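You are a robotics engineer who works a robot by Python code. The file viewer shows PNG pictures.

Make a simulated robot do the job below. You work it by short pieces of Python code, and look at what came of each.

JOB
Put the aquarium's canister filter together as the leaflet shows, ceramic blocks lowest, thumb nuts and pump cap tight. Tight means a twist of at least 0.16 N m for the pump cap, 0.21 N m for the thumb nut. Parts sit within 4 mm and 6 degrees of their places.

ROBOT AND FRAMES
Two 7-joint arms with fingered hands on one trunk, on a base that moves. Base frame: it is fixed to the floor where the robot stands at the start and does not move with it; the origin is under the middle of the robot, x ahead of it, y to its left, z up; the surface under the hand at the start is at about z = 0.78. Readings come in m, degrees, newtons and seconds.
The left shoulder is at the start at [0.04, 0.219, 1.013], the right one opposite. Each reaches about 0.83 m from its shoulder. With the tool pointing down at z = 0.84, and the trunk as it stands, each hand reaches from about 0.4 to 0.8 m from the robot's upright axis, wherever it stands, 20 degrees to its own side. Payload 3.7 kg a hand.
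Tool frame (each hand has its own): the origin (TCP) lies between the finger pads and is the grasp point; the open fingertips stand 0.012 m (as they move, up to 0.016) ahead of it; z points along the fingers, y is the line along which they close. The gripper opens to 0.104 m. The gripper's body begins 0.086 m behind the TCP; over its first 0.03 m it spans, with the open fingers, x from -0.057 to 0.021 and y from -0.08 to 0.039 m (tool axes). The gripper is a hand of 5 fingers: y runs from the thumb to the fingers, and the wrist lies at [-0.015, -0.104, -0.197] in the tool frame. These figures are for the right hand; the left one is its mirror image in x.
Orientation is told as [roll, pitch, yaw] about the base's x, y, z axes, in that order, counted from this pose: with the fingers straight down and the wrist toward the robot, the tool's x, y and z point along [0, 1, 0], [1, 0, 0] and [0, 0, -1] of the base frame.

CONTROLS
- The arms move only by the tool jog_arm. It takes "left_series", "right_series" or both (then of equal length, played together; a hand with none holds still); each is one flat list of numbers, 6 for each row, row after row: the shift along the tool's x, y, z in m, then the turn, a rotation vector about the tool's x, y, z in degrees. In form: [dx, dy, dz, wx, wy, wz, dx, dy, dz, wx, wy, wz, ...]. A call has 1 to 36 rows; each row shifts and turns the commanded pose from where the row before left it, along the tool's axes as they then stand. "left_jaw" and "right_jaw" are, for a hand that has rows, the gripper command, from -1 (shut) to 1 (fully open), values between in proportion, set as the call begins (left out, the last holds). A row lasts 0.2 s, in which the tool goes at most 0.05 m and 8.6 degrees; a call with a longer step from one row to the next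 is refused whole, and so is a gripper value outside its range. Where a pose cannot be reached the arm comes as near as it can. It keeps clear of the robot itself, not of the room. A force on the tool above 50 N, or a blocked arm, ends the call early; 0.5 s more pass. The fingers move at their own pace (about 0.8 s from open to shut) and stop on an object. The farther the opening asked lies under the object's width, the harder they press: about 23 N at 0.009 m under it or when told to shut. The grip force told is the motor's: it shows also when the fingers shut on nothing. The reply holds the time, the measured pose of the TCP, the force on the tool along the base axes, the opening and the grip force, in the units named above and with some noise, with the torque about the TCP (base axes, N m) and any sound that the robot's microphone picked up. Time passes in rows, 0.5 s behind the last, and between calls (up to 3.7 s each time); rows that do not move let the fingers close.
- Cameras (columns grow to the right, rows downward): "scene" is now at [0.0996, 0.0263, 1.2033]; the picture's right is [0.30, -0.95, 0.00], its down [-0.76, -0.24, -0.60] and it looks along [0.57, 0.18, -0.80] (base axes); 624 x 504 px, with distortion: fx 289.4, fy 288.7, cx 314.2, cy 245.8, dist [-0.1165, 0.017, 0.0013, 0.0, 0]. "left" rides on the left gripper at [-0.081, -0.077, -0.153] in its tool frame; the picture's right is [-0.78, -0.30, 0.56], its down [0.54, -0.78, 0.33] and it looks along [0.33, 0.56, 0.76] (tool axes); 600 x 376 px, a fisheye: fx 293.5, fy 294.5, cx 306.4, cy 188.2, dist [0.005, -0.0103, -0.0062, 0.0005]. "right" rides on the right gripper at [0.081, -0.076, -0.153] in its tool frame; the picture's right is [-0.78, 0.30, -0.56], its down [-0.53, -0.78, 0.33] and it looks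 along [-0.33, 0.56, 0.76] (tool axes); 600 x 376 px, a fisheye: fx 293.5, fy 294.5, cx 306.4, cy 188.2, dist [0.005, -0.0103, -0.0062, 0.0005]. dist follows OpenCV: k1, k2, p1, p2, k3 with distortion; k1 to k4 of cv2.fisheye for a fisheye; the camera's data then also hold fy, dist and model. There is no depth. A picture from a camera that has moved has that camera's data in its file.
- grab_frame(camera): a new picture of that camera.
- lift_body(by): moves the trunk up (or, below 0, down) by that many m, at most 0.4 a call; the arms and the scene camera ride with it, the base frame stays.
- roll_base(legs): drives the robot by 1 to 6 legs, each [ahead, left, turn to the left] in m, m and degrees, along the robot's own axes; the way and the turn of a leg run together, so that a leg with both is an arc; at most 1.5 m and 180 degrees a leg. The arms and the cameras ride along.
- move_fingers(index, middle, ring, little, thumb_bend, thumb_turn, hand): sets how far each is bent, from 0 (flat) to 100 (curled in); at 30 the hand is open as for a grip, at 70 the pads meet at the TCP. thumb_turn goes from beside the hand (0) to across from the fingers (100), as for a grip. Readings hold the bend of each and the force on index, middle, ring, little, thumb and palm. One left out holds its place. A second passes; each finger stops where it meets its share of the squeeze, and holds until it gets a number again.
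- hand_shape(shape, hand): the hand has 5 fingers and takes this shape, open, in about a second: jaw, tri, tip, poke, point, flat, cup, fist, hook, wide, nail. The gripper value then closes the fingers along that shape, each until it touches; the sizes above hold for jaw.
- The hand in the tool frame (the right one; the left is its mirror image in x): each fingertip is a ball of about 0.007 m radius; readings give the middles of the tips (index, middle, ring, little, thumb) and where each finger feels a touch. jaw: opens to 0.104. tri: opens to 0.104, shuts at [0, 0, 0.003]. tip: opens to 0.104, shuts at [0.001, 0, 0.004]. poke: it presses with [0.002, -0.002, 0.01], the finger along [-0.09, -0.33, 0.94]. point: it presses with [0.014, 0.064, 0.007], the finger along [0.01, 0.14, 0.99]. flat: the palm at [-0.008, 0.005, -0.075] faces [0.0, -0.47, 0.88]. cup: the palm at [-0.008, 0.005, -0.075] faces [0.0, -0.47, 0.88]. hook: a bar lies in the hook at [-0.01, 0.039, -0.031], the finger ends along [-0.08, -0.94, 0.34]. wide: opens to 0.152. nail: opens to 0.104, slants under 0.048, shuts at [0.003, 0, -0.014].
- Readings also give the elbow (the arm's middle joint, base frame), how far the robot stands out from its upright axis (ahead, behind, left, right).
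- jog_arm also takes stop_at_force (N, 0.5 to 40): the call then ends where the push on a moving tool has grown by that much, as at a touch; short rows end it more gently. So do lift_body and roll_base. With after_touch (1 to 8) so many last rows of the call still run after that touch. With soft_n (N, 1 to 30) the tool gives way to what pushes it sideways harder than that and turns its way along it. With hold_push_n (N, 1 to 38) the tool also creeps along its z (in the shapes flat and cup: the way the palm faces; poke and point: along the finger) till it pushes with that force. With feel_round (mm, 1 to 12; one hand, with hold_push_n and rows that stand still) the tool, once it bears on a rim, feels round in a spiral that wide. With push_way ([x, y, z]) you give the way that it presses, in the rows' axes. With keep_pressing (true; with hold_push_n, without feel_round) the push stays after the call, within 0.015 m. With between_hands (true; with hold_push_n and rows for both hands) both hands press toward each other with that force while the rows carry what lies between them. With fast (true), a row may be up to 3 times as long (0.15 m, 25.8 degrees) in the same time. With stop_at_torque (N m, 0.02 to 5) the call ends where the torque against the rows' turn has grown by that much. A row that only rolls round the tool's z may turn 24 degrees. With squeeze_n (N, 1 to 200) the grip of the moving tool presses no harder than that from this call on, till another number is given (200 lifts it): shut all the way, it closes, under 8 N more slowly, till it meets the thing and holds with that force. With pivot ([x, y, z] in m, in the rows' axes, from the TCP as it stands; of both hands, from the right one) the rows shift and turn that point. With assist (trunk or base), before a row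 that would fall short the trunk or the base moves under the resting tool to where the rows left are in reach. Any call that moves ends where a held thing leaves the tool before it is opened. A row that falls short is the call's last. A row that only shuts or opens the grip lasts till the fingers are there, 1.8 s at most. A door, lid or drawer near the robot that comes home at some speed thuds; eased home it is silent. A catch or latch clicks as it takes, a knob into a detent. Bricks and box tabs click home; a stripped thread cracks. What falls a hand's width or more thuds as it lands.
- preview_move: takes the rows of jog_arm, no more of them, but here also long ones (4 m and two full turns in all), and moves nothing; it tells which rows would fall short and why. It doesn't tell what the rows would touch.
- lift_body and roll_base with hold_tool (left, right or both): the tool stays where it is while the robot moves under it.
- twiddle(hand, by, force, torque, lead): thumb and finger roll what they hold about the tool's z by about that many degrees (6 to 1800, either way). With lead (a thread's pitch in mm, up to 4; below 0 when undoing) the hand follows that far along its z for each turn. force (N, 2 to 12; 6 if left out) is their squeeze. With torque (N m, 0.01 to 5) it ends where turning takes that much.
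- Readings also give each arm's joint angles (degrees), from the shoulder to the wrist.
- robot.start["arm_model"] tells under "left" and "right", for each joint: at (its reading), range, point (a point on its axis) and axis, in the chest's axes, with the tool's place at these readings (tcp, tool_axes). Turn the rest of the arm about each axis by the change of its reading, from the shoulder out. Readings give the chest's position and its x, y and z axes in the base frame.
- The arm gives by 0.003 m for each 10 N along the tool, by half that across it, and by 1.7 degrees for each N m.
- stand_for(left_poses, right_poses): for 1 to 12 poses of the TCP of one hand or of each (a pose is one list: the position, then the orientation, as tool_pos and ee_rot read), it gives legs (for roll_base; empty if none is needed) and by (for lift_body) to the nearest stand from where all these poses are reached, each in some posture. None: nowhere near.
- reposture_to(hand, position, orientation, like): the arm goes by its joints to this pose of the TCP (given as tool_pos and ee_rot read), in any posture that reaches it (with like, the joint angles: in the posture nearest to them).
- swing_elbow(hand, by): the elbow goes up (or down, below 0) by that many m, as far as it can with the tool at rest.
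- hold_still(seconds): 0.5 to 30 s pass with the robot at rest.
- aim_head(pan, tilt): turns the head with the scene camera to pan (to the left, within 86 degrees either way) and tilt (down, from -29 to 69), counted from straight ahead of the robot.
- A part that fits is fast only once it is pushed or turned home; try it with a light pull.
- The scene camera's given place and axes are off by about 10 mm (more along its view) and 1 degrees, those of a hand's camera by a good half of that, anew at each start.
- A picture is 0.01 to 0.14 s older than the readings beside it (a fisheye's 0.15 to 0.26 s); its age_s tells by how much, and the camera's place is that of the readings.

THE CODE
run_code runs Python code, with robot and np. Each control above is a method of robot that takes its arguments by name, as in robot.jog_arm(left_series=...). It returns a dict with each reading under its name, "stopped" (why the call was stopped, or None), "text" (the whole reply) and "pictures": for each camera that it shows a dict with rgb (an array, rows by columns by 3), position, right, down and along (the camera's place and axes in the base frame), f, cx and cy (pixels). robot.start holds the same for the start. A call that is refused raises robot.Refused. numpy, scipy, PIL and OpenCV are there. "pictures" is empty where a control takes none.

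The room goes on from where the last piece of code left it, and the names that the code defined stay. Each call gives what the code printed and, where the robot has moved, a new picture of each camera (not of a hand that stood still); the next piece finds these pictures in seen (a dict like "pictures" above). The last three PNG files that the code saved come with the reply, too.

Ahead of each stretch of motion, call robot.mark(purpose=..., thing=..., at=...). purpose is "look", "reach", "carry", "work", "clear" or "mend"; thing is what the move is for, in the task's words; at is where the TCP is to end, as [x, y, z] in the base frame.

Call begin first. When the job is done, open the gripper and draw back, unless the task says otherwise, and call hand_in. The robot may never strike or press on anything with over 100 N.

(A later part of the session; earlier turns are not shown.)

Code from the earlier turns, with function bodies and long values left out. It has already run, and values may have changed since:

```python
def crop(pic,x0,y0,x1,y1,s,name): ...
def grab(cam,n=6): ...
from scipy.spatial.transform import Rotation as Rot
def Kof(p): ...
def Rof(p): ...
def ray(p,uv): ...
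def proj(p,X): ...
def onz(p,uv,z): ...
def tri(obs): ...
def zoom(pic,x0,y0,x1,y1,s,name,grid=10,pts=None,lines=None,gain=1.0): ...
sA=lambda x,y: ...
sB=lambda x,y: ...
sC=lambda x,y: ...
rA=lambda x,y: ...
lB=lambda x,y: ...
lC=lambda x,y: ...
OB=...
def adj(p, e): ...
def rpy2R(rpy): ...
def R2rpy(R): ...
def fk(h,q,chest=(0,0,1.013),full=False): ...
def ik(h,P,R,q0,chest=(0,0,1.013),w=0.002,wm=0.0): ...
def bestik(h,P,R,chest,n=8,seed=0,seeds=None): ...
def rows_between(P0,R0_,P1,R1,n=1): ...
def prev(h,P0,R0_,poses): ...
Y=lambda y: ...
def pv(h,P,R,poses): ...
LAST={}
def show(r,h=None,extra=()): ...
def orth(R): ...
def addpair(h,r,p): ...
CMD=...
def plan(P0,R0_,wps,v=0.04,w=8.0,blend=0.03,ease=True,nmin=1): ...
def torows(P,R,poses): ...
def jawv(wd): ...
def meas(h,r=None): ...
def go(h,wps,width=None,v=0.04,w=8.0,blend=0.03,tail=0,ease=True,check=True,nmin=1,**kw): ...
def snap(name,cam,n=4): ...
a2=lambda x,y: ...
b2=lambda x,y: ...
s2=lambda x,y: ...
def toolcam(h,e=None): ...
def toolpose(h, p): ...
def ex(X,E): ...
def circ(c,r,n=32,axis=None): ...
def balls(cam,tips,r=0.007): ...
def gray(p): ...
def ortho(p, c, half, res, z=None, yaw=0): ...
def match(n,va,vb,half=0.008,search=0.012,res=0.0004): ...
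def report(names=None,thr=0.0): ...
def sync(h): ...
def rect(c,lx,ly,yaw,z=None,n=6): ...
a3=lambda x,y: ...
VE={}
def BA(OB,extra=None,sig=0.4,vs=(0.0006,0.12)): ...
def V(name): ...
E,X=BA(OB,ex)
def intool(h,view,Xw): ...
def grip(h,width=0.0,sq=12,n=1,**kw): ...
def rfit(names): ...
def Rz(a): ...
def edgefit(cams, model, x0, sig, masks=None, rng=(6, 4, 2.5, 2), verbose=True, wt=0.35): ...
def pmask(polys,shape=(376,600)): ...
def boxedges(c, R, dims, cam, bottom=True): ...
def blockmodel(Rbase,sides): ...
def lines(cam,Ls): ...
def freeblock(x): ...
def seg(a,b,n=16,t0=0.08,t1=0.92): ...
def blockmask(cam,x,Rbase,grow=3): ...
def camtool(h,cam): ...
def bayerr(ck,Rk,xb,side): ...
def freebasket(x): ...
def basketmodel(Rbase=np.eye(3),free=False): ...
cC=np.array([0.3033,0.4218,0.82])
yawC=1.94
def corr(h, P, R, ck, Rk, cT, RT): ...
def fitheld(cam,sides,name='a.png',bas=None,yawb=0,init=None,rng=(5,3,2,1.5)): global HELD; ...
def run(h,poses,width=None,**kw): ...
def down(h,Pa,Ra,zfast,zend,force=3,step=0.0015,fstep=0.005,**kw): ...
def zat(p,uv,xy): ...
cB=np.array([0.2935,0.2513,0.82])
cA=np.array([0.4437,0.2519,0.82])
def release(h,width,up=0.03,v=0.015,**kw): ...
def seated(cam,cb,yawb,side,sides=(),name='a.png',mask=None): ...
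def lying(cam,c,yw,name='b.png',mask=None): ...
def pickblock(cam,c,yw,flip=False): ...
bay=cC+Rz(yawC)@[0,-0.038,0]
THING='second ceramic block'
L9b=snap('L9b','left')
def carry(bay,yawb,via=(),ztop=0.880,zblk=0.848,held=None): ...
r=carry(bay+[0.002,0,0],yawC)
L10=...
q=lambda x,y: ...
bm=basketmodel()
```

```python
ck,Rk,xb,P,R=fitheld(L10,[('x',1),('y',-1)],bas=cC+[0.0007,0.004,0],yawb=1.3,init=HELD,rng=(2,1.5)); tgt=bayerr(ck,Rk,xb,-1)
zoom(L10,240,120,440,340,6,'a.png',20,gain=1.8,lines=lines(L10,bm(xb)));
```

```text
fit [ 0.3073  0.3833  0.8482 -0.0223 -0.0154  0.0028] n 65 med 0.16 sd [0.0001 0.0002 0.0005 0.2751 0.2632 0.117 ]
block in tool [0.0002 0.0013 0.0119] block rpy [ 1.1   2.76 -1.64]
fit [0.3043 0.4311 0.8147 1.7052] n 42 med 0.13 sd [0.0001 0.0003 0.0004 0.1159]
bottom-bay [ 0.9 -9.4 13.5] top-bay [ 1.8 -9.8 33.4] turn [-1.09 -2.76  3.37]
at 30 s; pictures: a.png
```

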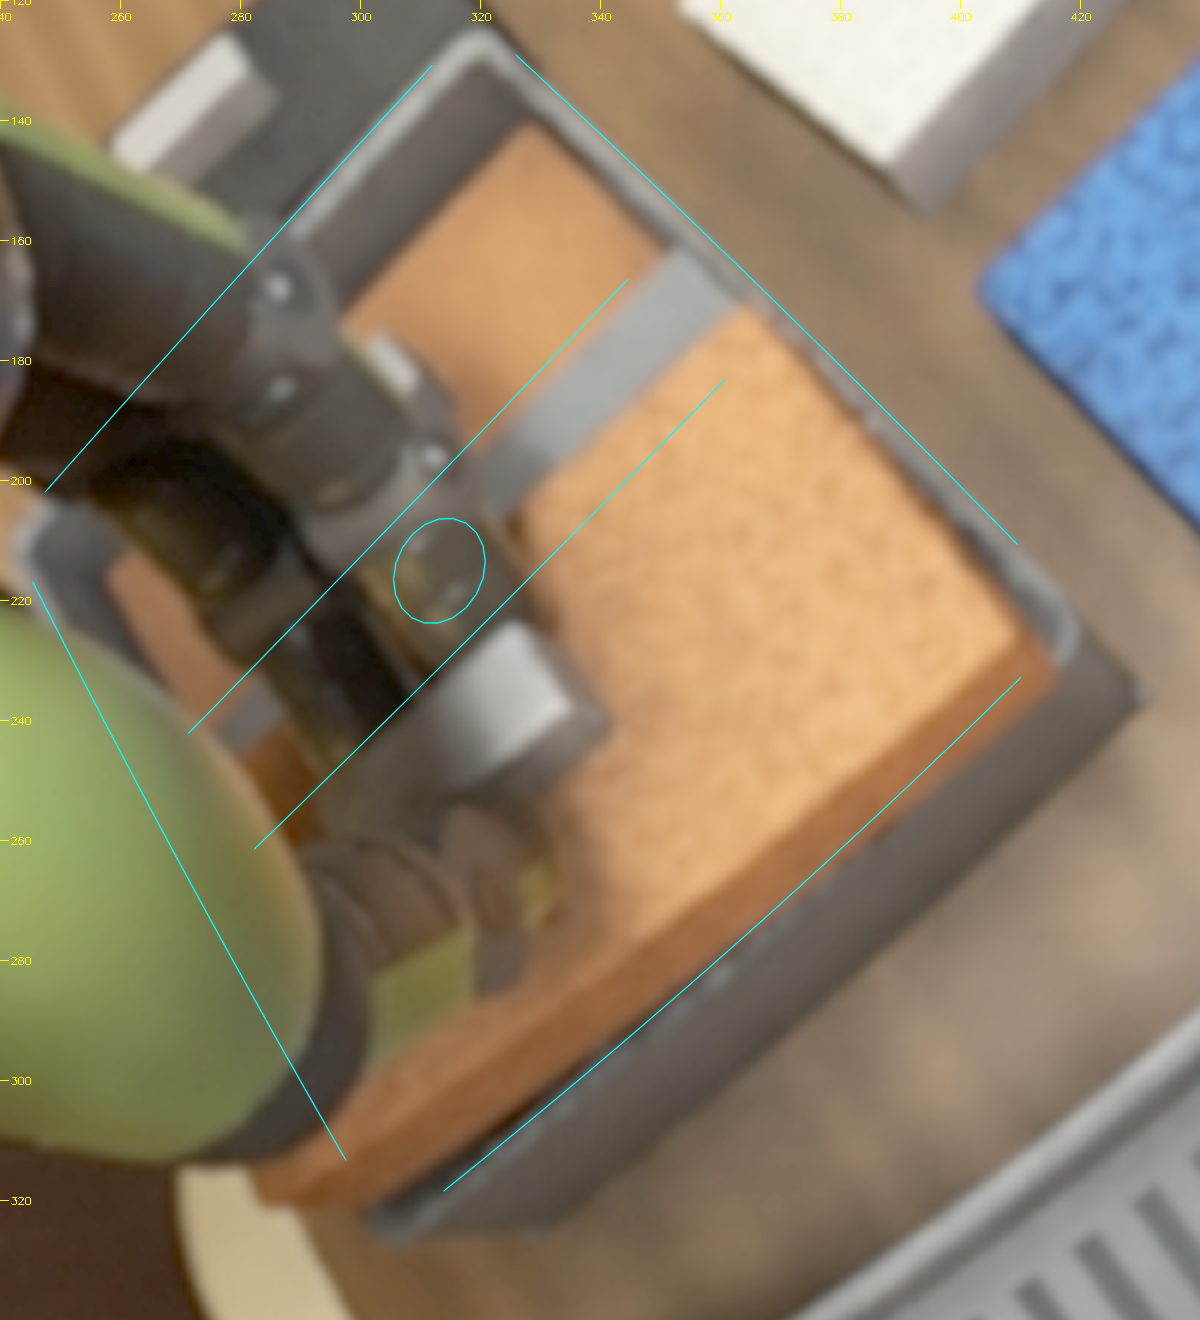

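```python
q=lambda x,y:(240+x/6,120+y/6)
for z in(0.82,0.8215):
  print(z)
  for n,uv in dict(l1=(310,215),l2=(430,90),sp1=(665,255),sp2=(520,405),r1=(720,975),r2=(565,1107),r3=(440,1210),f1=(560,105),f2=(865,418),f3=(1020,580),n1=(30,585),n2=(60,640)).items(): print('  ',n,(Rz(-yawC)@(onz(L10,q(*uv),z)-cC)*1000).round(1))
print('first block top, far-left corner',zat(L10,q(528,120),cC+[0.001,.004,0]+Rz(yawC)@[.0525,.063,0]))
```

```text
0.82
   l1 [20.  69.2  0. ]
   l2 [46.8 68.3  0. ]
   sp1 [53.7 14.6  0. ]
   sp2 [25.8 14.8  0. ]
   r1 [  1.1 -62.5   0. ]
   r2 [-24.1 -62.4   0. ]
   r3 [-45.8 -62.4   0. ]
   f1 [58.6 46.6  0. ]
   f2 [ 56.9 -23.9   0. ]
   f3 [ 56.6 -52.8   0. ]
   n1 [-54.1  60.4   0. ]
   n2 [-53.8  47.4   0. ]
0.8215
   l1 [20.3 67.6  1.5]
   l2 [46.9 66.8  1.5]
   sp1 [53.8 13.5  1.5]
   sp2 [26.  13.7  1.5]
   r1 [  1.6 -63.    1.5]
   r2 [-23.4 -62.9   1.5]
   r3 [-45.  -62.9   1.5]
   f1 [58.6 45.3  1.5]
   f2 [ 56.9 -24.7   1.5]
   f3 [ 56.6 -53.4   1.5]
   n1 [-53.2  58.9   1.5]
   n2 [-52.9  46.1   1.5]
first block top, far-left corner [0.3545 0.4905 0.8008]
at 30 s; pictures: none, as the robot has not moved
```

```python
xb=np.r_[cC+Rz(yawC)@[0.0015,0.0036,-0.0005],yawC]; tgt=bayerr(ck,Rk,xb,-1)
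Pa,Ra=corr('left',P,R,ck,Rk,tgt+[0,0,0.026],Rz(xb[3])); print(Pa,R2rpy(Ra))
r=go('left',[(Pa,Ra)],v=0.004,w=2.5,nmin=2)
L11=snap('L11','left'); ck,Rk,_,P,R=fitheld(L11,[('x',1),('y',-1)],init=HELD,rng=(3,2,1.5),name='b.png')
def rimmodel(x):
    T=lambda p:np.array(p)@Rz(x[2]).T+[x[0],x[1],0.8198]; out=[]
    for s in(1,-1): out+=[T(seg([s*.0565,-.066,0],[s*.0565,.066,0],20)),T(seg([-.056,s*.0665,0],[.056,s*.0665,0],20)),T(seg([-.055,s*.0112,0],[.055,s*.0112,0],20))]
    return out
zoom(L11,230,110,440,340,6,'a.png',20,gain=1.8,lines=lines(L11,rimmodel([xb[0],xb[1],xb[3]]))); tgt=bayerr(ck,Rk,xb,-1)
```

```text
bottom-bay [ 0.4 -3.8  8.7] top-bay [ 1.3 -4.2 28.7] turn [-1.09 -2.77  3.6 ]
[0.3037 0.3863 0.8578] [-2.9123  0.59   81.753 ]
t=30.8 | stopped=None | tool_pos=[0.305, 0.3879, 0.8555] | ee_rot=[-3.0, 0.4, 81.5] | force=[0.5, 0.1, -1.6] | wrist_torque=[0.0, 0.0, 0.01] | gripper_width=0.0127 | grasp_force=12.2 | finger forces=[1.6, 7.3, 0.0, 0.0, 8.9, 0.0] | joint angles=[27.9, 74.8, -57.3, 134.8, 34.0, -106.7, 138.8] | elbow=[0.0974, 0.521, 1.1135]
   NEW {'left_touch': [[-0.0087, 0.0095, 0.002], [0.0086, 0.0062, 0.0028], None, None, [0.0009, -0.005, 0.0016]], "left joints allow a turn about the tool's z of": [360.0, -30.0]}
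   meas-cmd mm [ 1.3  1.6 -2.3] deg [ 0.18 -0.11 -0.25] rows 4
fit [ 0.3066  0.3871  0.8441 -0.9969 -0.2045 -0.2122] n 64 med 0.15 sd [0.0001 0.0002 0.0005 0.259  0.3116 0.1282]
block in tool [-0.0002  0.0008  0.0107] block rpy [-1.08 -0.02  1.76]
bottom-bay [ 0.6 -0.8  4.7] top-bay [ 0.6 -0.4 24.6] turn [1.08 0.06 0.18]
at 31 s; pictures: scene, left, b.png, a.png
```

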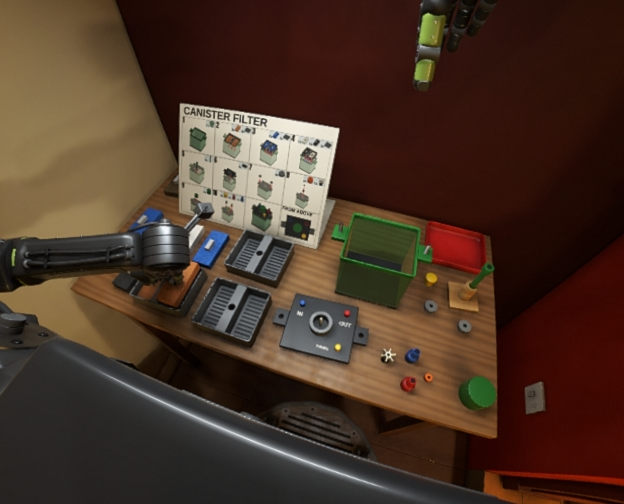

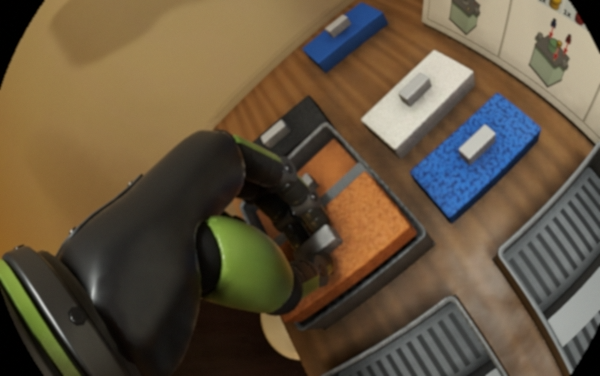

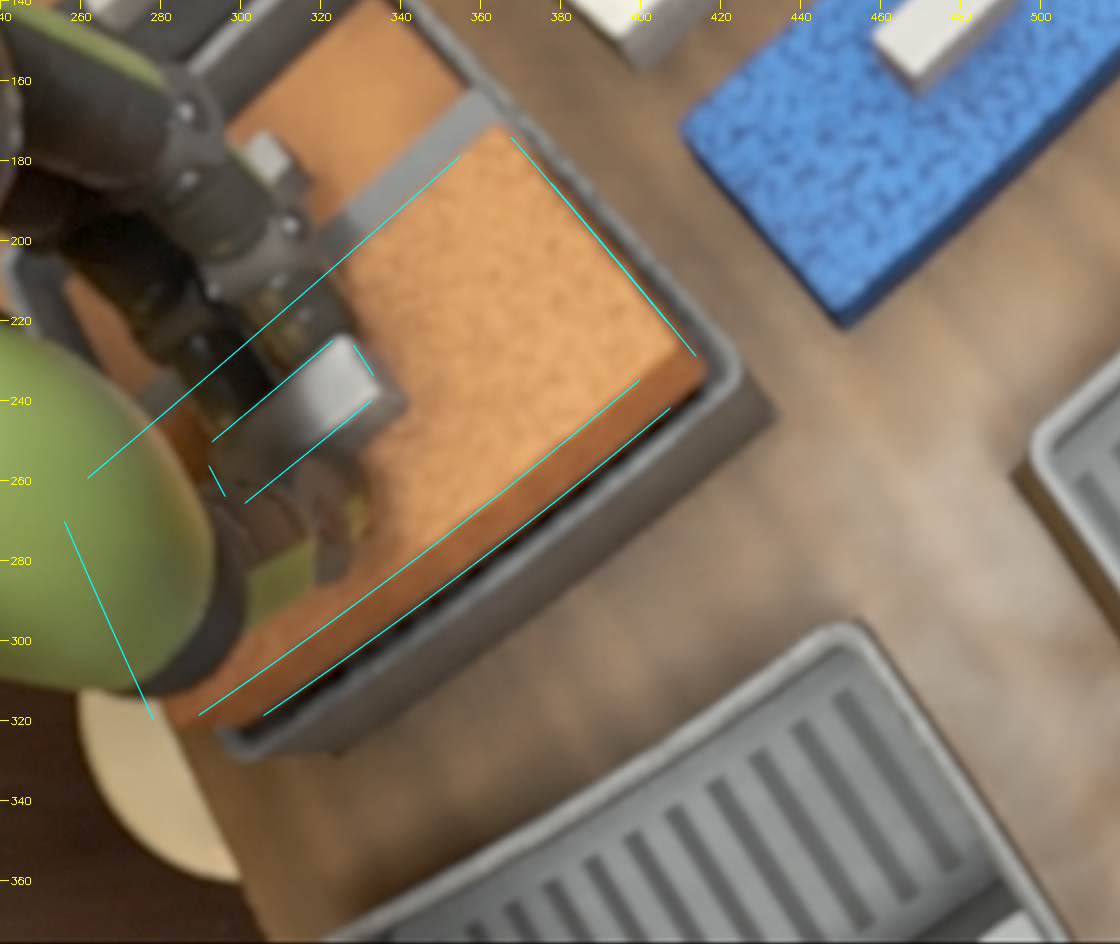

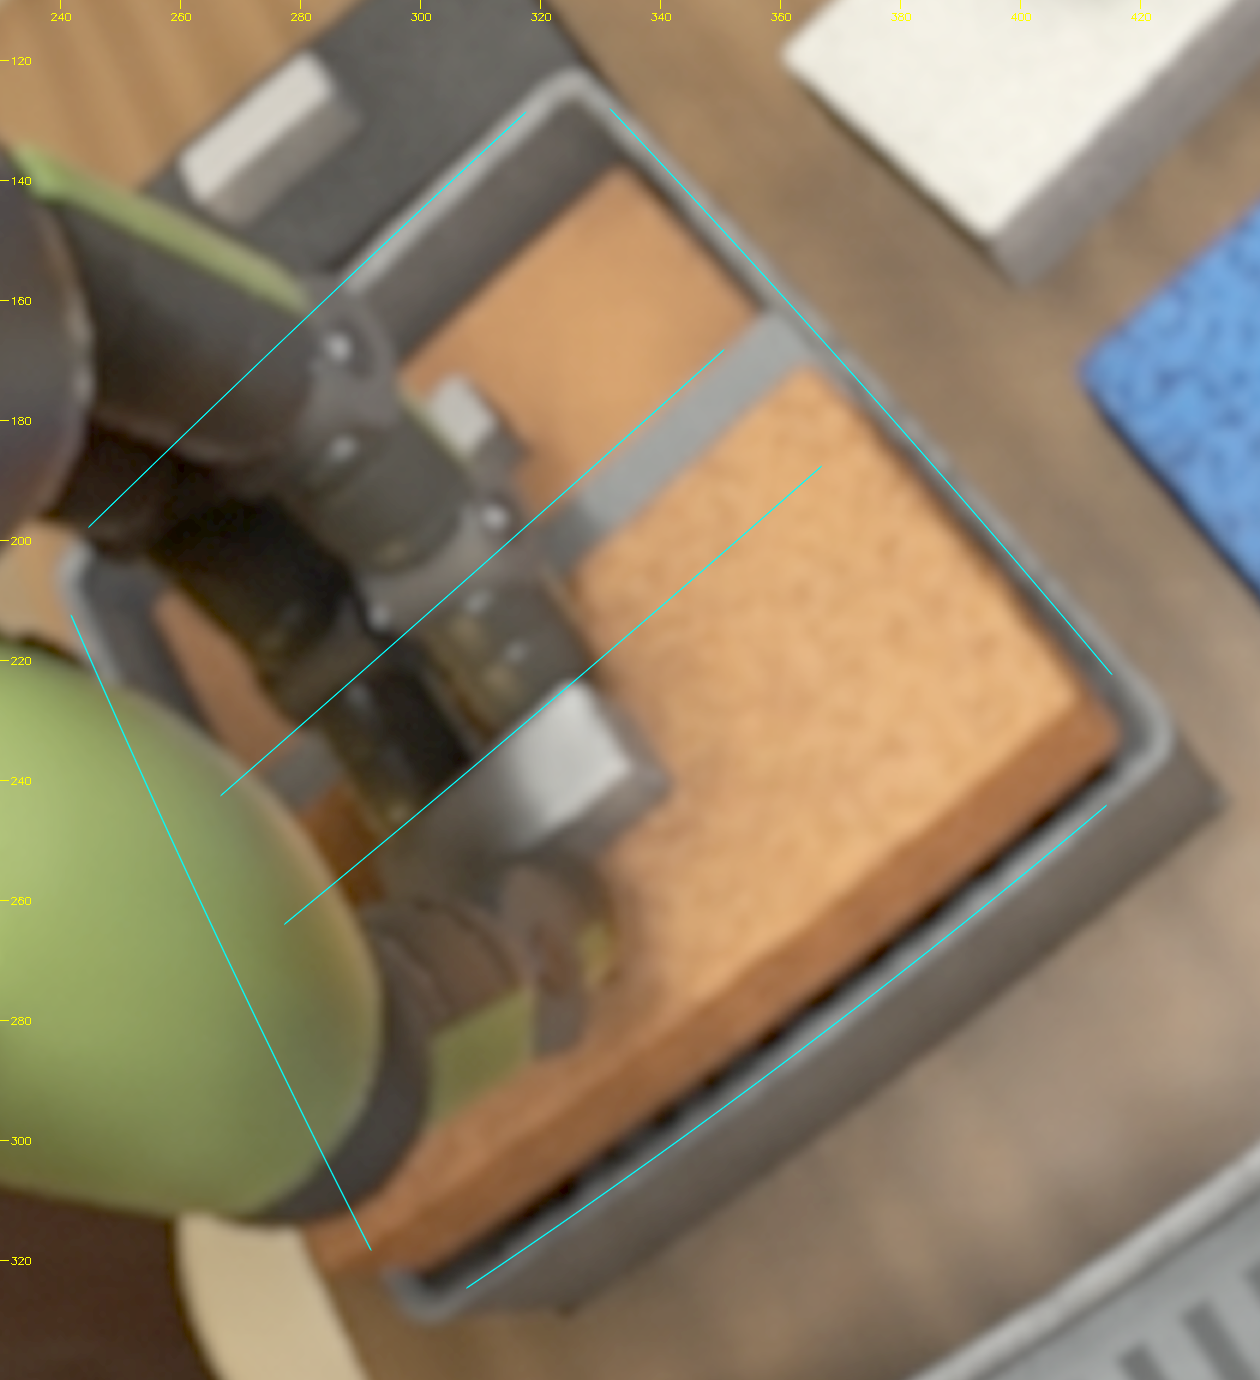

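```python
Pc,Rc=CMD['left']
r=down('left',Pc+[-0.0003,0.0003,-0.003],Rc,0.822,0.811,force=5)
L12=snap('L12','left'); ck,Rk,_,P,R=fitheld(L12,[],init=HELD,rng=(2,1.5),name=None); print(P)
zoom(L12,220,100,440,340,5.5,'a.png',20,gain=1.8);
```

```text
t=33.6 | stopped=stopped in row 11 (left hand): the force on the tool changed by as much as was asked; the commanded pose now lies on the row's line, as far along as the tool got | tool_pos=[0.3029, 0.3855, 0.8215] | ee_rot=[-2.9, 0.2, 81.4] | force=[-0.3, 0.5, 0.6] | wrist_torque=[0.1, 0.03, 0.07] | gripper_width=0.0123 | grasp_force=12.2 | finger forces=[1.3, 10.4, 0.0, 0.0, 9.1, 0.0] | joint angles=[24.6, 72.0, -59.8, 130.8, 28.7, -103.7, 139.9] | elbow=[0.0978, 0.5169, 1.0957]
   NEW {'left_touch': [[-0.0089, 0.0077, 0.0025], [0.0069, 0.0064, 0.0038], None, None, [0.002, -0.0065, 0.0026]], "left joints allow a turn about the tool's z of": [360.0, -40.0], 'stopped in row 11 (left hand)': "the force on the tool changed by as much as was asked; the commanded pose now lies on the row's line, as far along as the tool got"}
   meas-end mm [-0.5 -1.1 10.5] deg [ 0.39 -0.04 -0.35] rows 16
fit [ 0.3042  0.3864  0.8106 -2.0643 -3.7544 -1.8814] n 31 med 0.13 sd [0.0001 0.0004 0.0009 0.7715 0.8102 0.2328]
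block in tool [-0.      0.0011  0.0106] block rpy [-2.97 -3.78  0.02]
[0.3035 0.3855 0.8212]
at 34 s; pictures: scene, left, a.png
```

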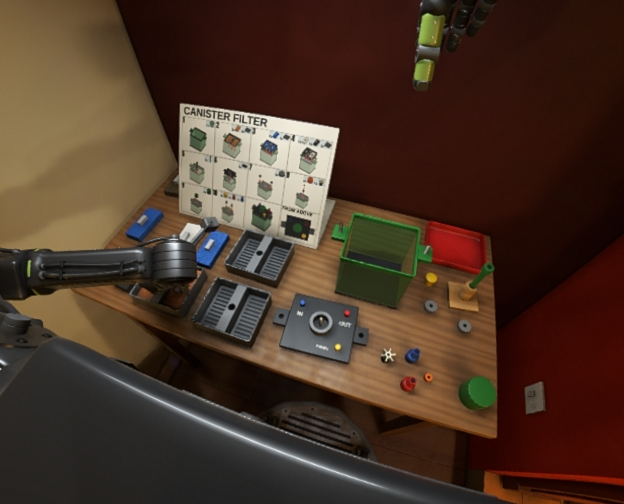

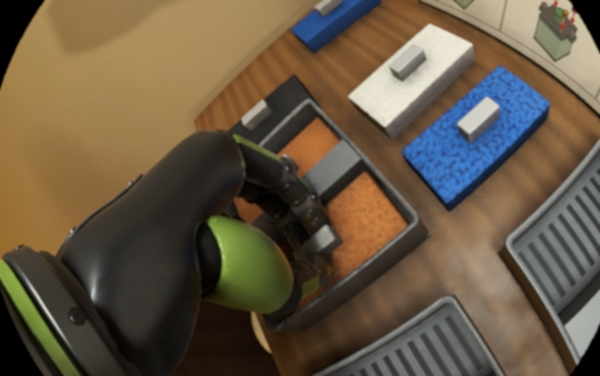

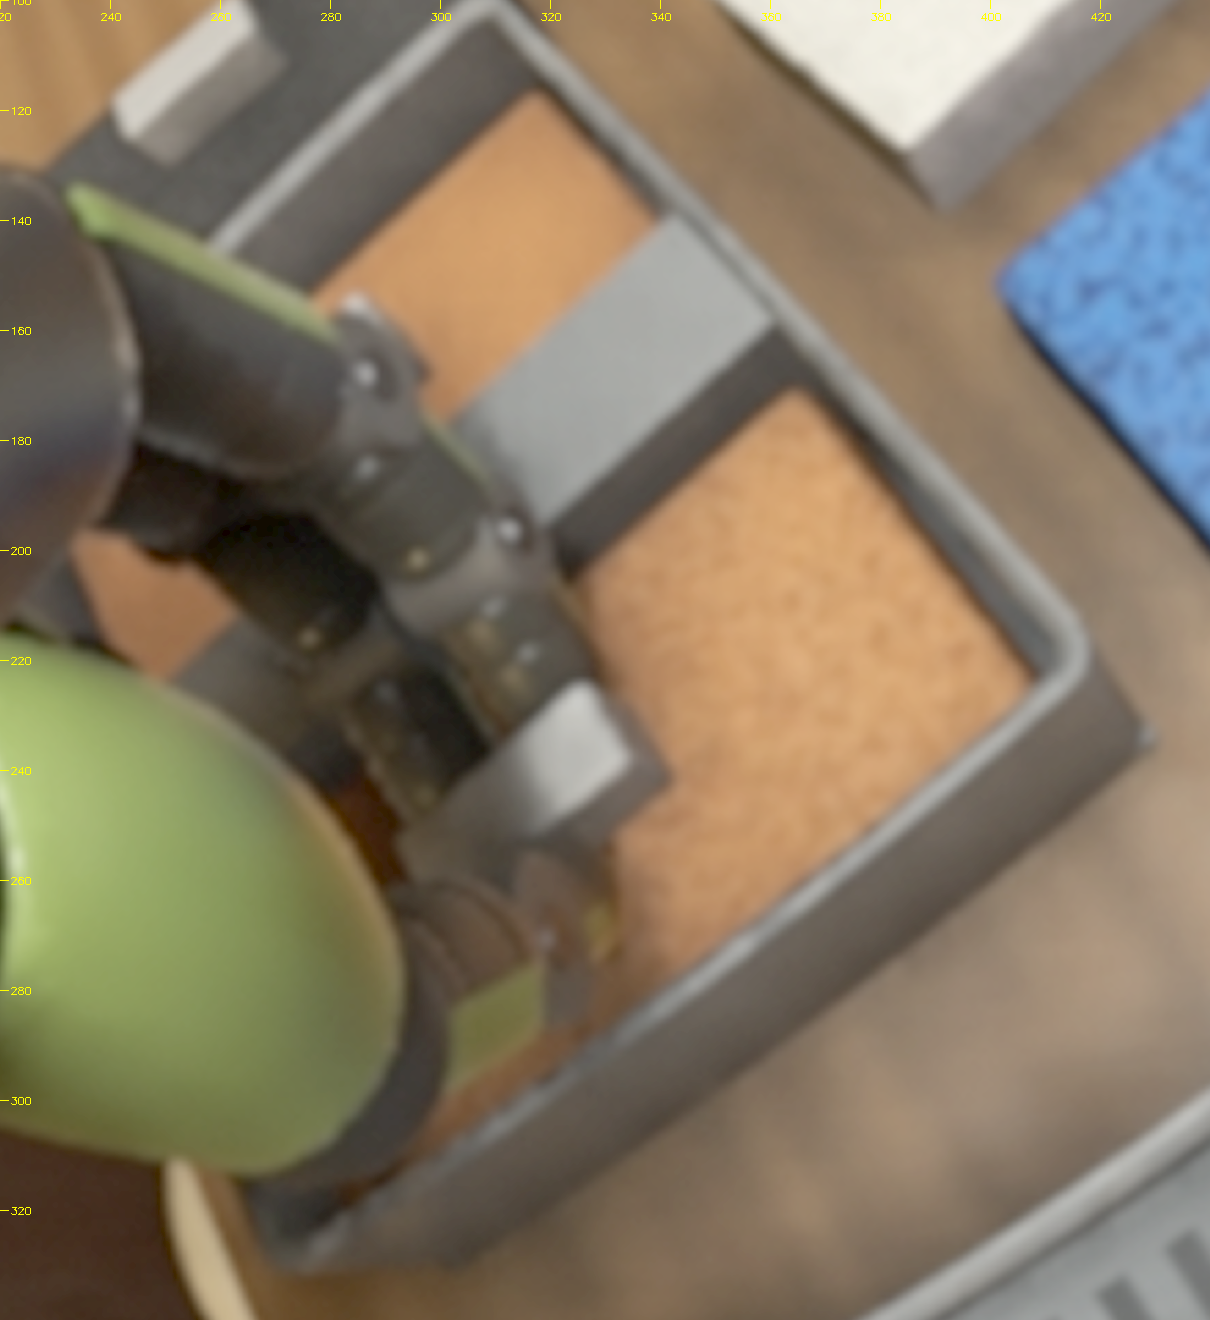

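```python
CMD['left']=(np.array([Pc[0]-0.0003,Pc[1]+0.0003,0.8222]),Rc)
robot.mark(purpose='clear',thing='second ceramic block',at=[0.304,0.386,0.85])
r=release('left',0.0175,0.028)
cC=xb[:3].copy(); cC[2]=0.82
robot.mark(purpose='reach',thing='first basket',at=[0.30,0.426,0.82])
r=go('left',[([0.315,0.41,0.87],Y(50)),([0.305,0.426,0.865],Y(-70)),([0.299,0.426,0.845],Y(-88))],width=0.028,blend=0.01)
if r:
    print(r['stands out'],r['left_fingertips'])
    L13=snap('L13','left'); S13=snap('S13','scene',8)
    zoom(L13,160,80,520,376,4,'a.png',20,gain=1.6,lines=lines(L13,rimmodel([cC[0],cC[1],yawC])))
    zoom(S13,20,160,230,330,6,'b.png',20,gain=2.0)
```

```text
t=35.5 | stopped=None | tool_pos=[0.3044, 0.3865, 0.8473] | ee_rot=[-2.9, 0.3, 81.3] | force=[0.4, 0.7, 1.4] | wrist_torque=[0.01, -0.01, 0.05] | gripper_width=0.0194 | grasp_force=0.0 | finger forces=[0.0, 0.0, 0.1, 0.0, 0.0, 0.0] | joint angles=[26.4, 74.1, -57.3, 133.8, 32.5, -106.0, 138.8] | elbow=[0.0986, 0.5217, 1.1084]
   NEW {"left joints allow a turn about the tool's z of": [360.0, -40.0]}
   meas-end mm [ 1.  -0.1 -2.9] deg [ 0.29 -0.03 -0.45] rows 5
t=40.5 | stopped=None | tool_pos=[0.2988, 0.4255, 0.8437] | ee_rot=[0.2, 0.0, -88.4] | force=[-0.4, 0.5, -0.1] | wrist_torque=[0.01, 0.06, -0.05] | gripper_width=0.0291 | grasp_force=0.0 | finger forces=[0.1, 0.1, 0.1, 0.0, 0.0, 0.1] | joint angles=[-38.6, 112.1, -13.3, 96.5, -16.6, 48.3, 52.4] | elbow=[0.1282, 0.517, 1.2735]
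   NEW {"left joints allow a turn about the tool's z of": [220.0, -220.0]}
   meas-cmd mm [-0.2 -0.5 -1.3] deg [ 0.01 -0.2  -0.4 ] rows 23
[0.503, 0.32, 0.593, 0.349] [[-0.0076, 0.0207, 0.0037], [0.0076, 0.0214, 0.004], [0.0246, -0.0065, -0.0566], [0.037, -0.0084, -0.0621], [0.0002, -0.0212, 0.0038]]
at 40 s; pictures: scene, left, a.png, b.png
```

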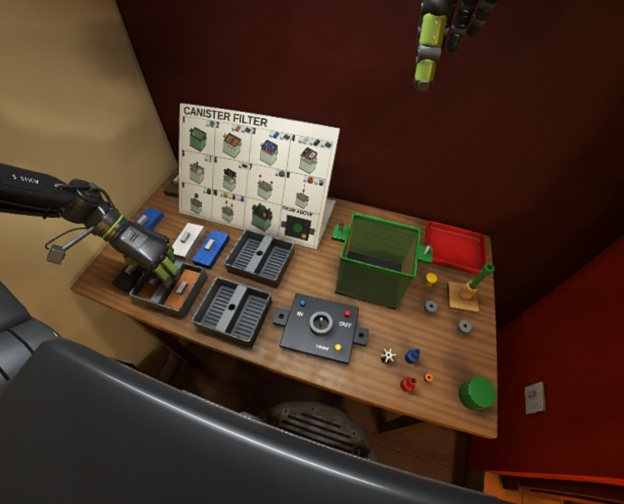

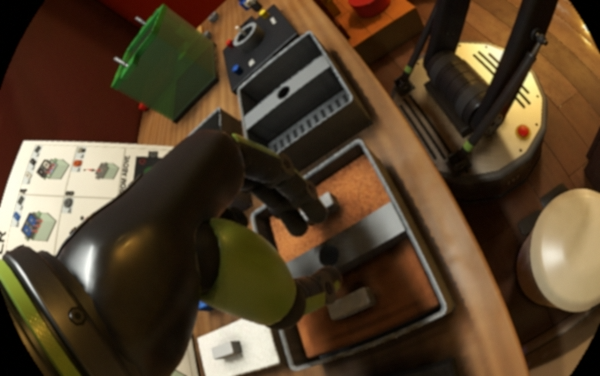

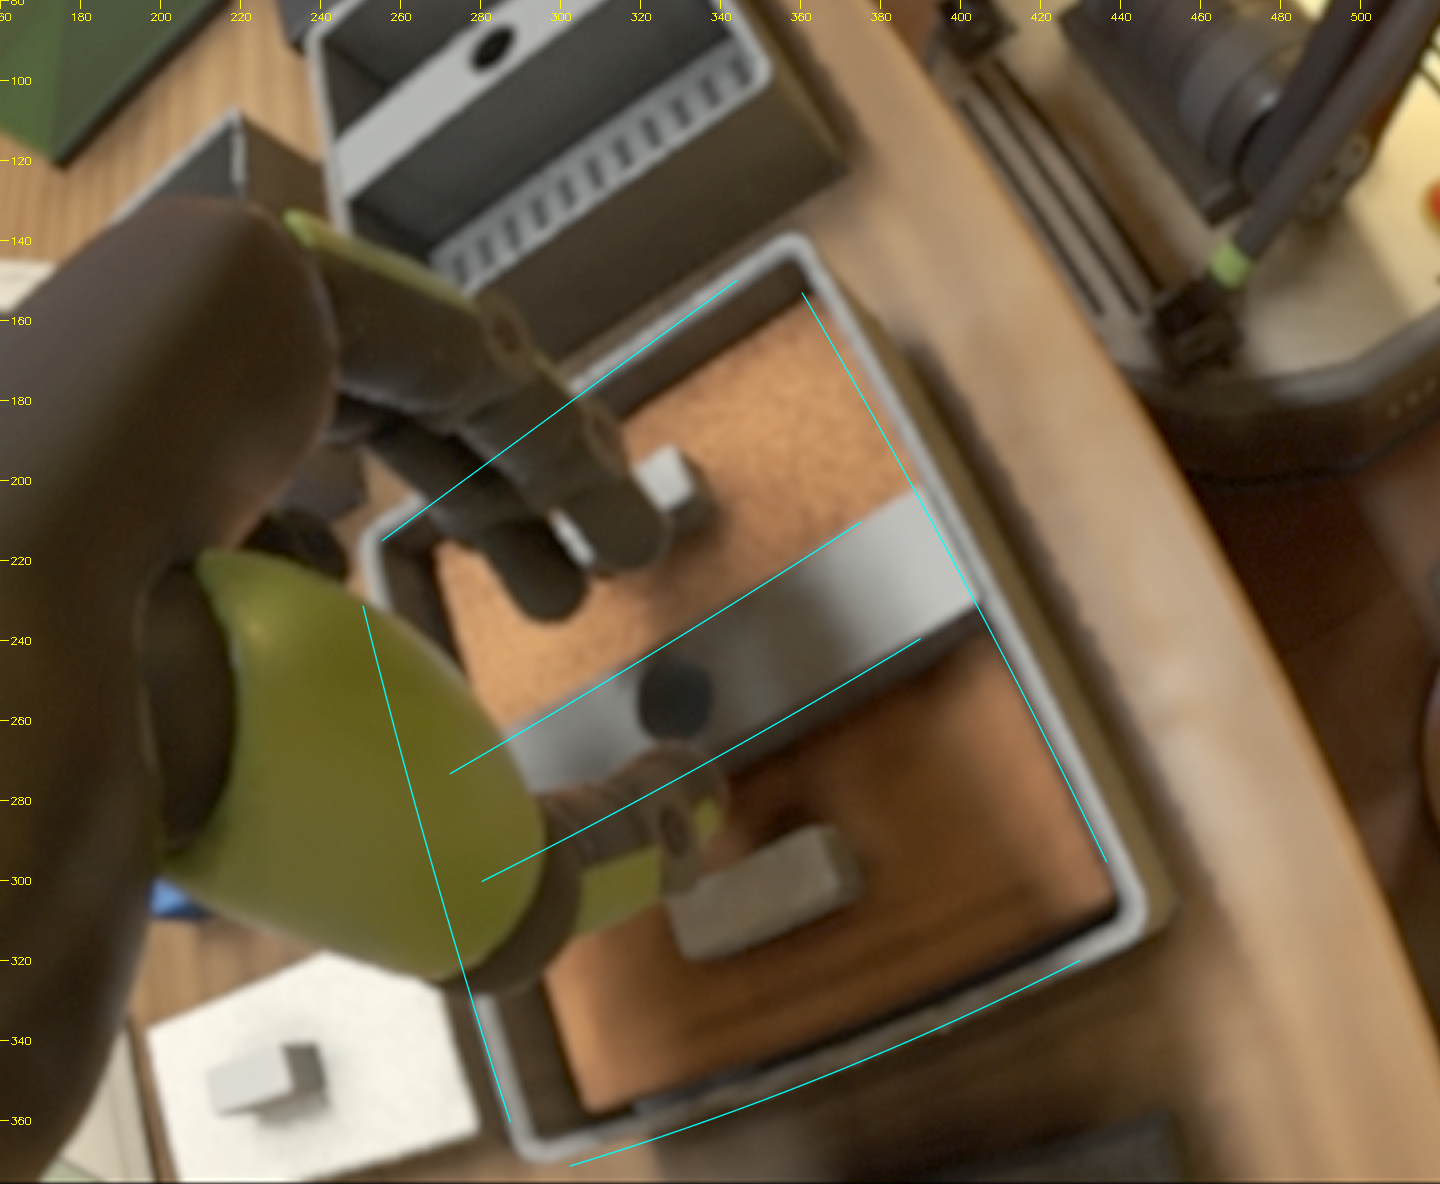

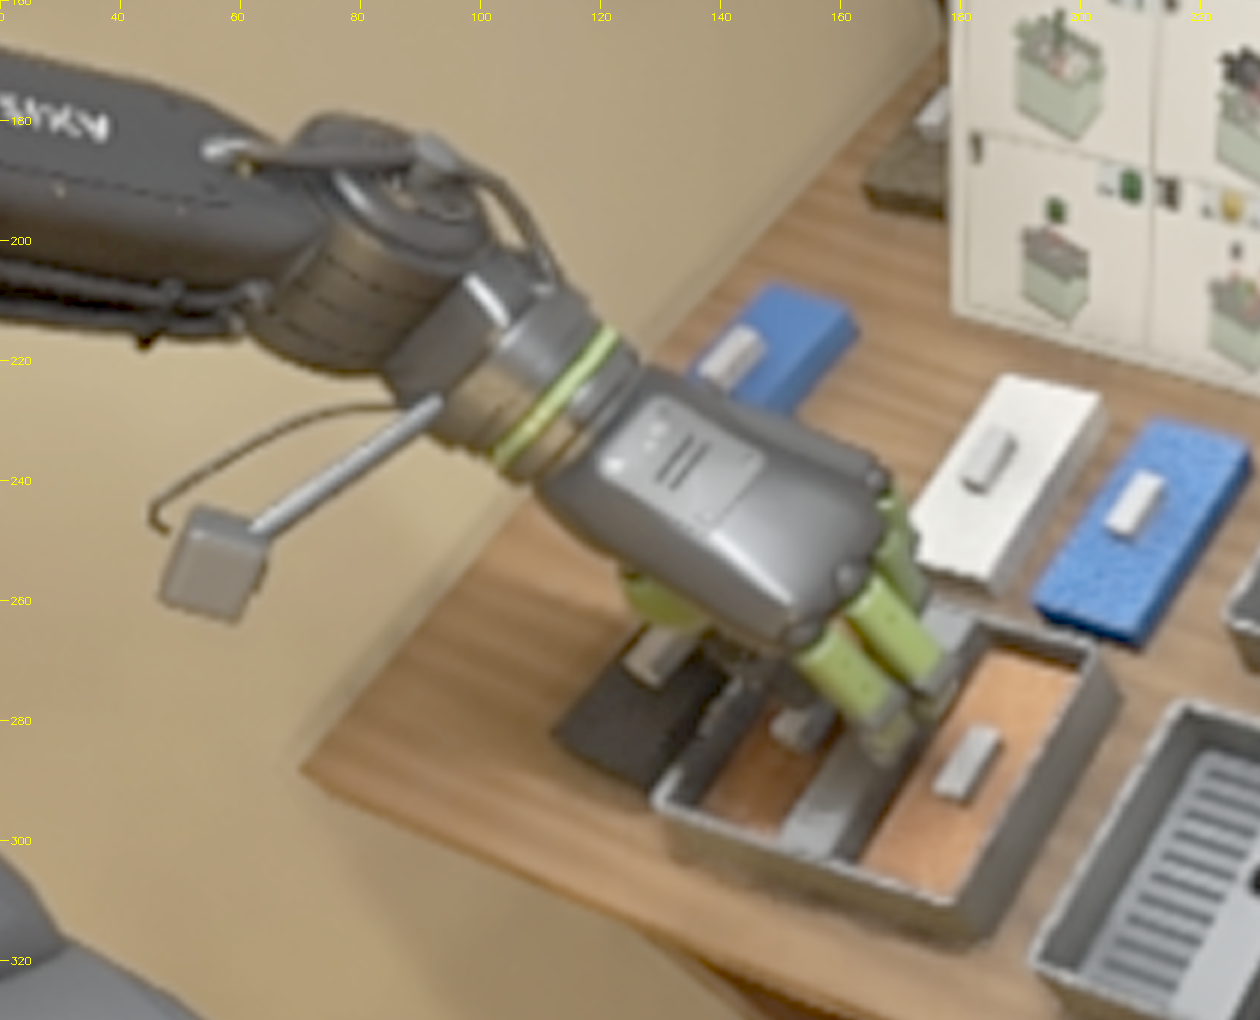

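```python
raw=V('L13')
names=['Bh','Bfr','Bnl','Bnr','Bfl','Anr','Kbnl','stLt','stRt','Knl','Kfl','Knr','pegB','pegR','pegY','earL','shaft','Hfl','Hnl','Wnl']
zoom(raw,100,0,380,140,5,'a.png',20,gain=1.5,pts=[proj(raw,X[n]) for n in names])
Pt,Rt=CMD['left']; S=V('S13')
wr=Pt+Rt@[.015,-.104,-.197]; ax=Rt@[0,.602,.7985]
for s in np.arange(0.04,0.11,0.01): print(round(s,2),proj(S,wr+s*ax),(Rt.T@(wr+s*ax-Pt)))
print(np.array([20+560/6,160+395/6]), np.linalg.norm(wr+0.06*ax-S['position'])*np.linalg.norm(ray(S,(20+617/6,160+328/6))-ray(S,(20+497/6,160+466/6)))/2)
zoom(V('S1'),0,60,210,240,6,'b.png',20,gain=2.0);
```

```text
0.04 [ 96.8836 214.8608] [ 0.015  -0.0799 -0.1651]
0.05 [101.4262 218.2538] [ 0.015  -0.0739 -0.1571]
0.06 [105.9232 221.601 ] [ 0.015  -0.0679 -0.1491]
0.07 [110.3742 224.9024] [ 0.015  -0.0619 -0.1411]
0.08 [114.7787 228.158 ] [ 0.015  -0.0558 -0.1331]
0.09 [119.1363 231.368 ] [ 0.015  -0.0498 -0.1251]
0.1 [123.4466 234.5324] [ 0.015  -0.0438 -0.1172]
0.11 [127.7095 237.6515] [ 0.015  -0.0378 -0.1092]
[113.3333 225.8333] 0.028723943186065498
at 40 s; pictures: a.png, b.png
```

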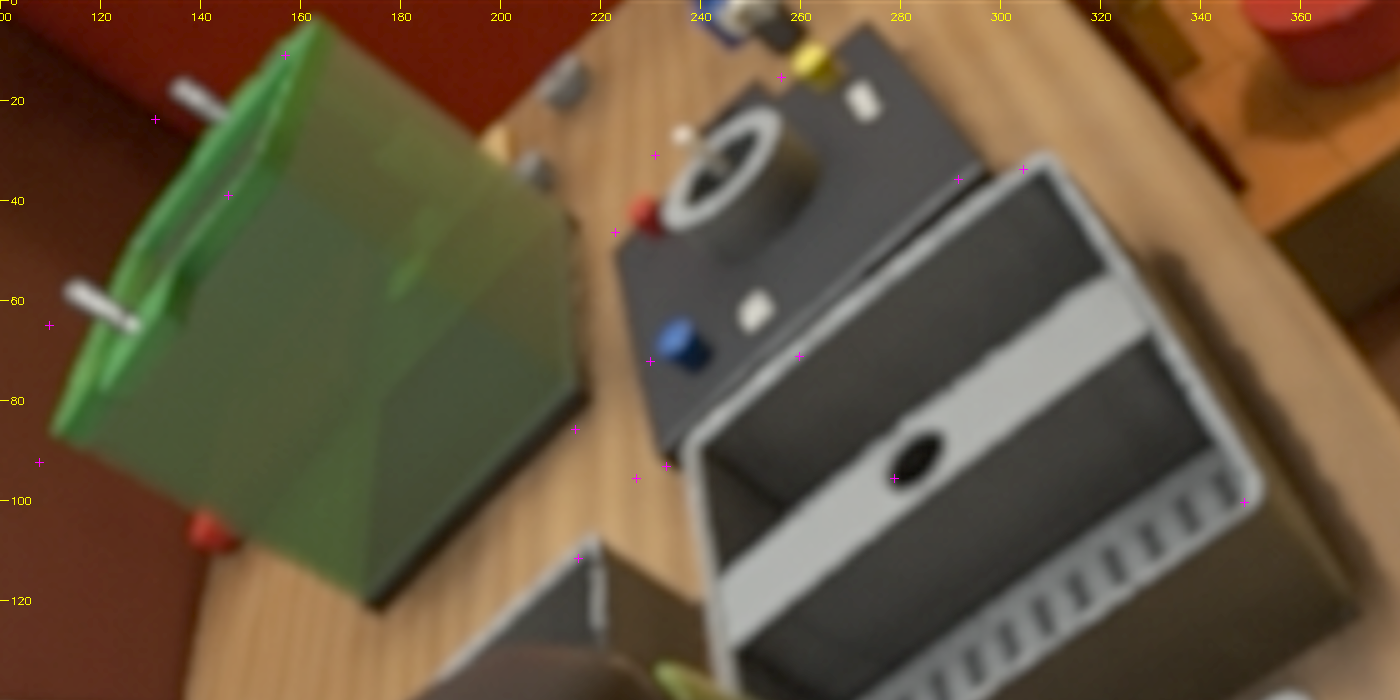

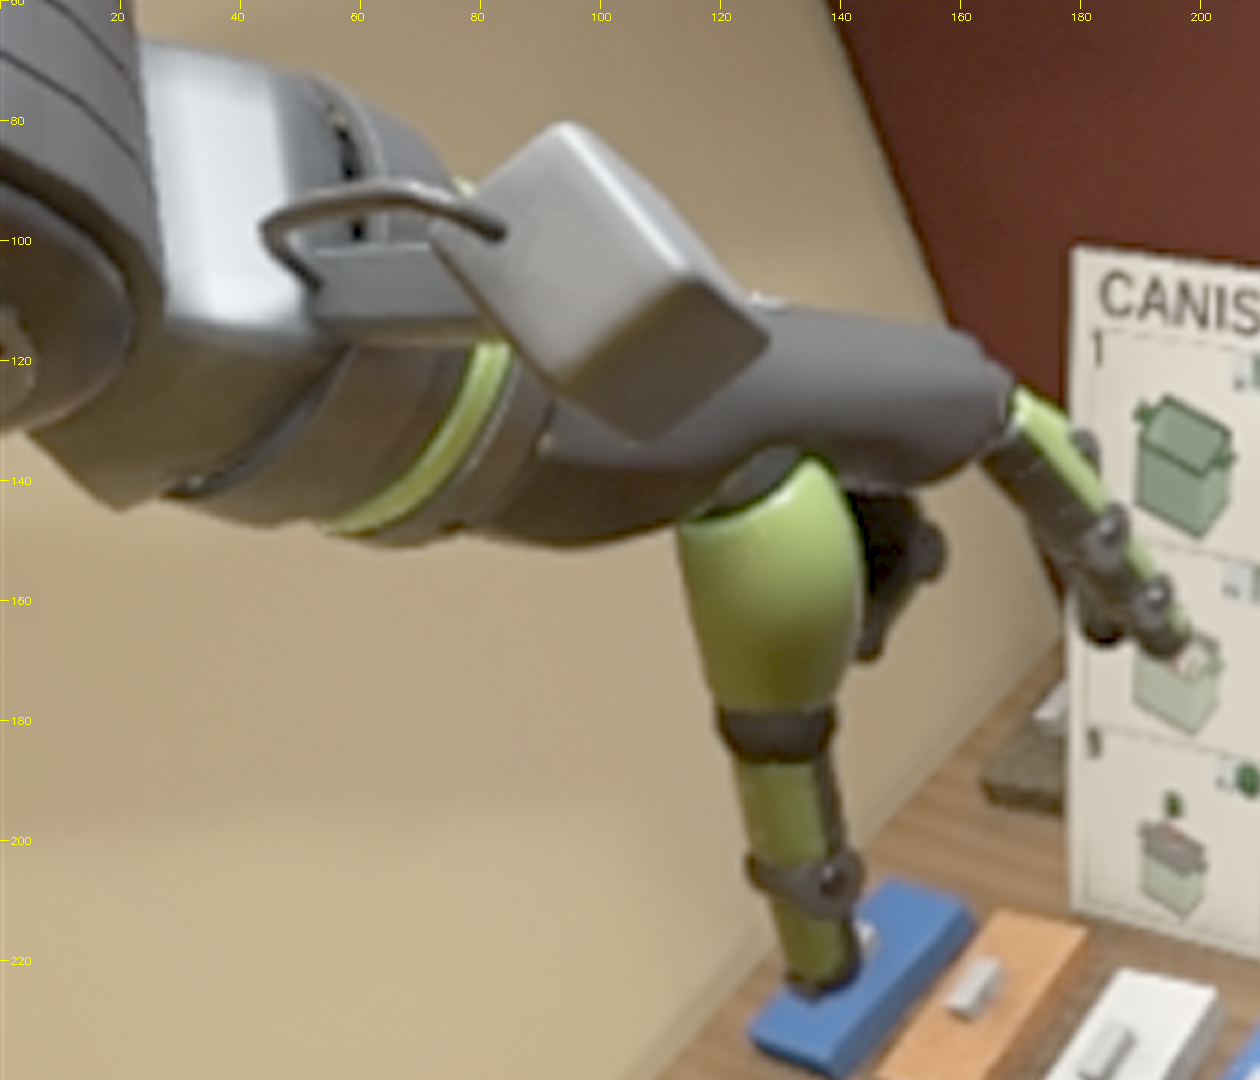

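```python
q=lambda x,y:(100+x/5,y/5)
for n,uv in dict(Bh=(915,460),Bfr=(685,440),Bnr=(1043,152),Bnl=(1265,495),Anr=(596,535),stLt=(73,288),stRt=(179,90),pegB=(677,338),pegR=(642,213),pegY=(810,60),shaft=(683,134),Kbnl=(588,398),Hfl=(661,455),Hnl=(983,160)).items(): OB[n]['L13']=q(*uv)
E,X=BA(OB,ex,vs=(0.001,0.3)); CAL=E
report(['Ch','Bh','Ah','leaf','hO2','O2fl','stLt','stRt','stLb','Kfl','Kbnl','shaft','ring','pegB','earL'],1.5)
for v in VE: print(v,(VE[v][:3]*1000).round(1),np.degrees(VE[v][3:]).round(2))
print('floor fr',tri([(V('S0'),sB(1043,500)),(V('R0'),rA(1066,570)),(V('L0'),lC(480,405))]))
zoom(V('R0'),160,160,330,320,8,'a.png',20,gain=1.6);
```

```text
sd mm [[2.1, 2.01, 2.54, 0.2, 0.23, 0.25], [2.08, 1.85, 2.3, 0.25, 0.23, 0.24], [1.02, 0.97, 1.74, 0.21, 0.2, 0.25]]
scene [13.0069  5.862  -9.6002] [ 0.0177  0.4763 -0.4214]
right [-0.4716  2.3157  0.8249] [-0.0453 -0.3156  0.0939]
left [-4.9703 -1.9801  9.3197] [-0.0526 -0.0128  0.3018]
Ah [0.4436 0.2517 0.8196] {'S0': (0.1, -0.2), 'R0': (0.0, -0.0), 'L0': (0.0, 0.5), 'S1': (0.2, -0.1), 'R1': (-0.1, -0.0), 'S2': (0.2, -0.1)}
Bh [0.2937 0.2518 0.8197] {'S0': (-0.1, -0.0), 'R0': (0.2, -0.1), 'L0': (-0.1, 0.4), 'S1': (0.1, -0.0), 'R1': (0.2, -0.1), 'S2': (0.1, 0.0), 'L13': (0.0, -0.1)}
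Ch [0.3031 0.4222 0.8196] {'S0': (0.1, -0.0), 'L0': (-0.0, 0.4), 'S1': (0.1, -0.1), 'S2': (0.2, -0.1)}
earL [0.3161 0.148  0.7975] {'S0': (-0.0, -0.0), 'R0': (0.1, -0.2), 'L0': (0.0, 0.1), 'S1': (0.0, 0.2), 'R1': (0.0, -0.2), 'S2': (0.0, 0.2)}
pegB [0.356  0.1122 0.8094] {'S0': (-0.0, 0.1), 'R0': (0.1, 0.0), 'L0': (0.1, 0.5), 'S1': (0.1, 0.0), 'R1': (0.1, -0.1), 'S2': (0.1, 0.1), 'L13': (-0.5, 0.2)}
shaft [0.321  0.06   0.8366] {'S0': (0.1, 0.1), 'R0': (-0.0, -0.2), 'L0': (0.1, 0.2), 'L13': (-0.1, -0.0)}
ring [0.3214 0.0599 0.8178] {'S0': (-0.0, -0.1), 'R0': (0.1, -0.2), 'L0': (-0.1, 0.1), 'R1': (-0.1, 0.4)}
Kfl [0.5353 0.0507 0.931 ] {'S0': (0.9, 0.3), 'R0': (-0.2, -0.1), 'L0': (-0.2, -0.0), 'R1': (-0.3, -0.1)}
stLt [0.4758 0.0685 0.9572] {'S0': (0.2, -0.3), 'R0': (0.1, 0.6), 'L0': (-0.2, 0.3), 'L13': (-0.2, 0.4)}
stLb [0.475  0.0678 0.931 ] {'S0': (0.2, 0.2), 'R0': (-0.3, -0.3), 'L0': (0.2, -0.1)}
stRt [ 0.4754 -0.1067  0.9566] {'S0': (0.2, -0.6), 'R0': (0.1, -0.3), 'L0': (0.1, 0.6), 'L13': (0.3, -0.2)}
Kbnl [0.4137 0.0519 0.7847] {'S0': (0.2, -0.2), 'R0': (0.2, 0.1), 'L0': (-0.1, 0.1), 'L13': (0.7, 0.4)}
leaf [0.5221 0.1293 0.7834] {'S0': (0.0, -0.0), 'R0': (0.1, 0.2), 'S1': (-0.0, -0.2), 'R1': (-0.3, -0.0), 'S2': (0.1, -0.2)}
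O2fl [0.3577 0.6347 0.8016] {'L2': (0.1, 0.1), 'S0': (0.1, 0.3), 'S1': (0.1, 0.3), 'S2': (0.2, 0.2), 'L3': (-0.2, -0.2)}
hO2 [0.3026 0.6201 0.8153] {'L2': (0.1, -0.1), 'S0': (0.2, -0.1), 'L0': (0.1, 0.6), 'L3': (0.0, -0.0)}
{'S0': ([-0.01, 0.01], [0.32, 0.25]), 'R0': ([-0.01, 0.0], [0.26, 0.25]), 'L0': ([0.01, -0.0], [0.26, 0.39]), 'S1': ([-0.02, -0.0], [0.23, 0.17]), 'R1': ([-0.01, -0.0], [0.19, 0.17]), 'S2': ([-0.02, 0.01], [0.26, 0.25]), 'L13': ([0.0, 0.03], [0.36, 0.23]), 'L2': ([0.01, 0.01], [0.24, 0.16]), 'L3': ([-0.01, 0.0], [0.16, 0.13])}
S0 [-0.2  0.  -0. ] [-0.02  0.   -0.02]
R0 [-0.3  0.3  0.4] [-0.03 -0.06  0.03]
L0 [0.5 0.1 0.5] [0.15 0.04 0.45]
S1 [ 0.2  0.1 -0. ] [ 0.01  0.05 -0.02]
R1 [ 0.3 -0.1 -0.4] [ 0.   -0.11  0.02]
S2 [ 0.3  0.1 -0. ] [ 0.02  0.03 -0.04]
L2 [0.1 0.4 1. ] [0.   0.12 0.16]
L3 [-0.7 -0.6 -1.2] [ 0.14 -0.    0.18]
L13 [-0.5  0.4 -0.2] [-0.52 -0.25 -0.78]
floor fr (array([ 0.5343, -0.0869,  0.7951]), [array([ 0.3, -0.1]), array([-0.2,  0.6]), array([-0.5, -0.1])])
at 40 s; pictures: a.png
```

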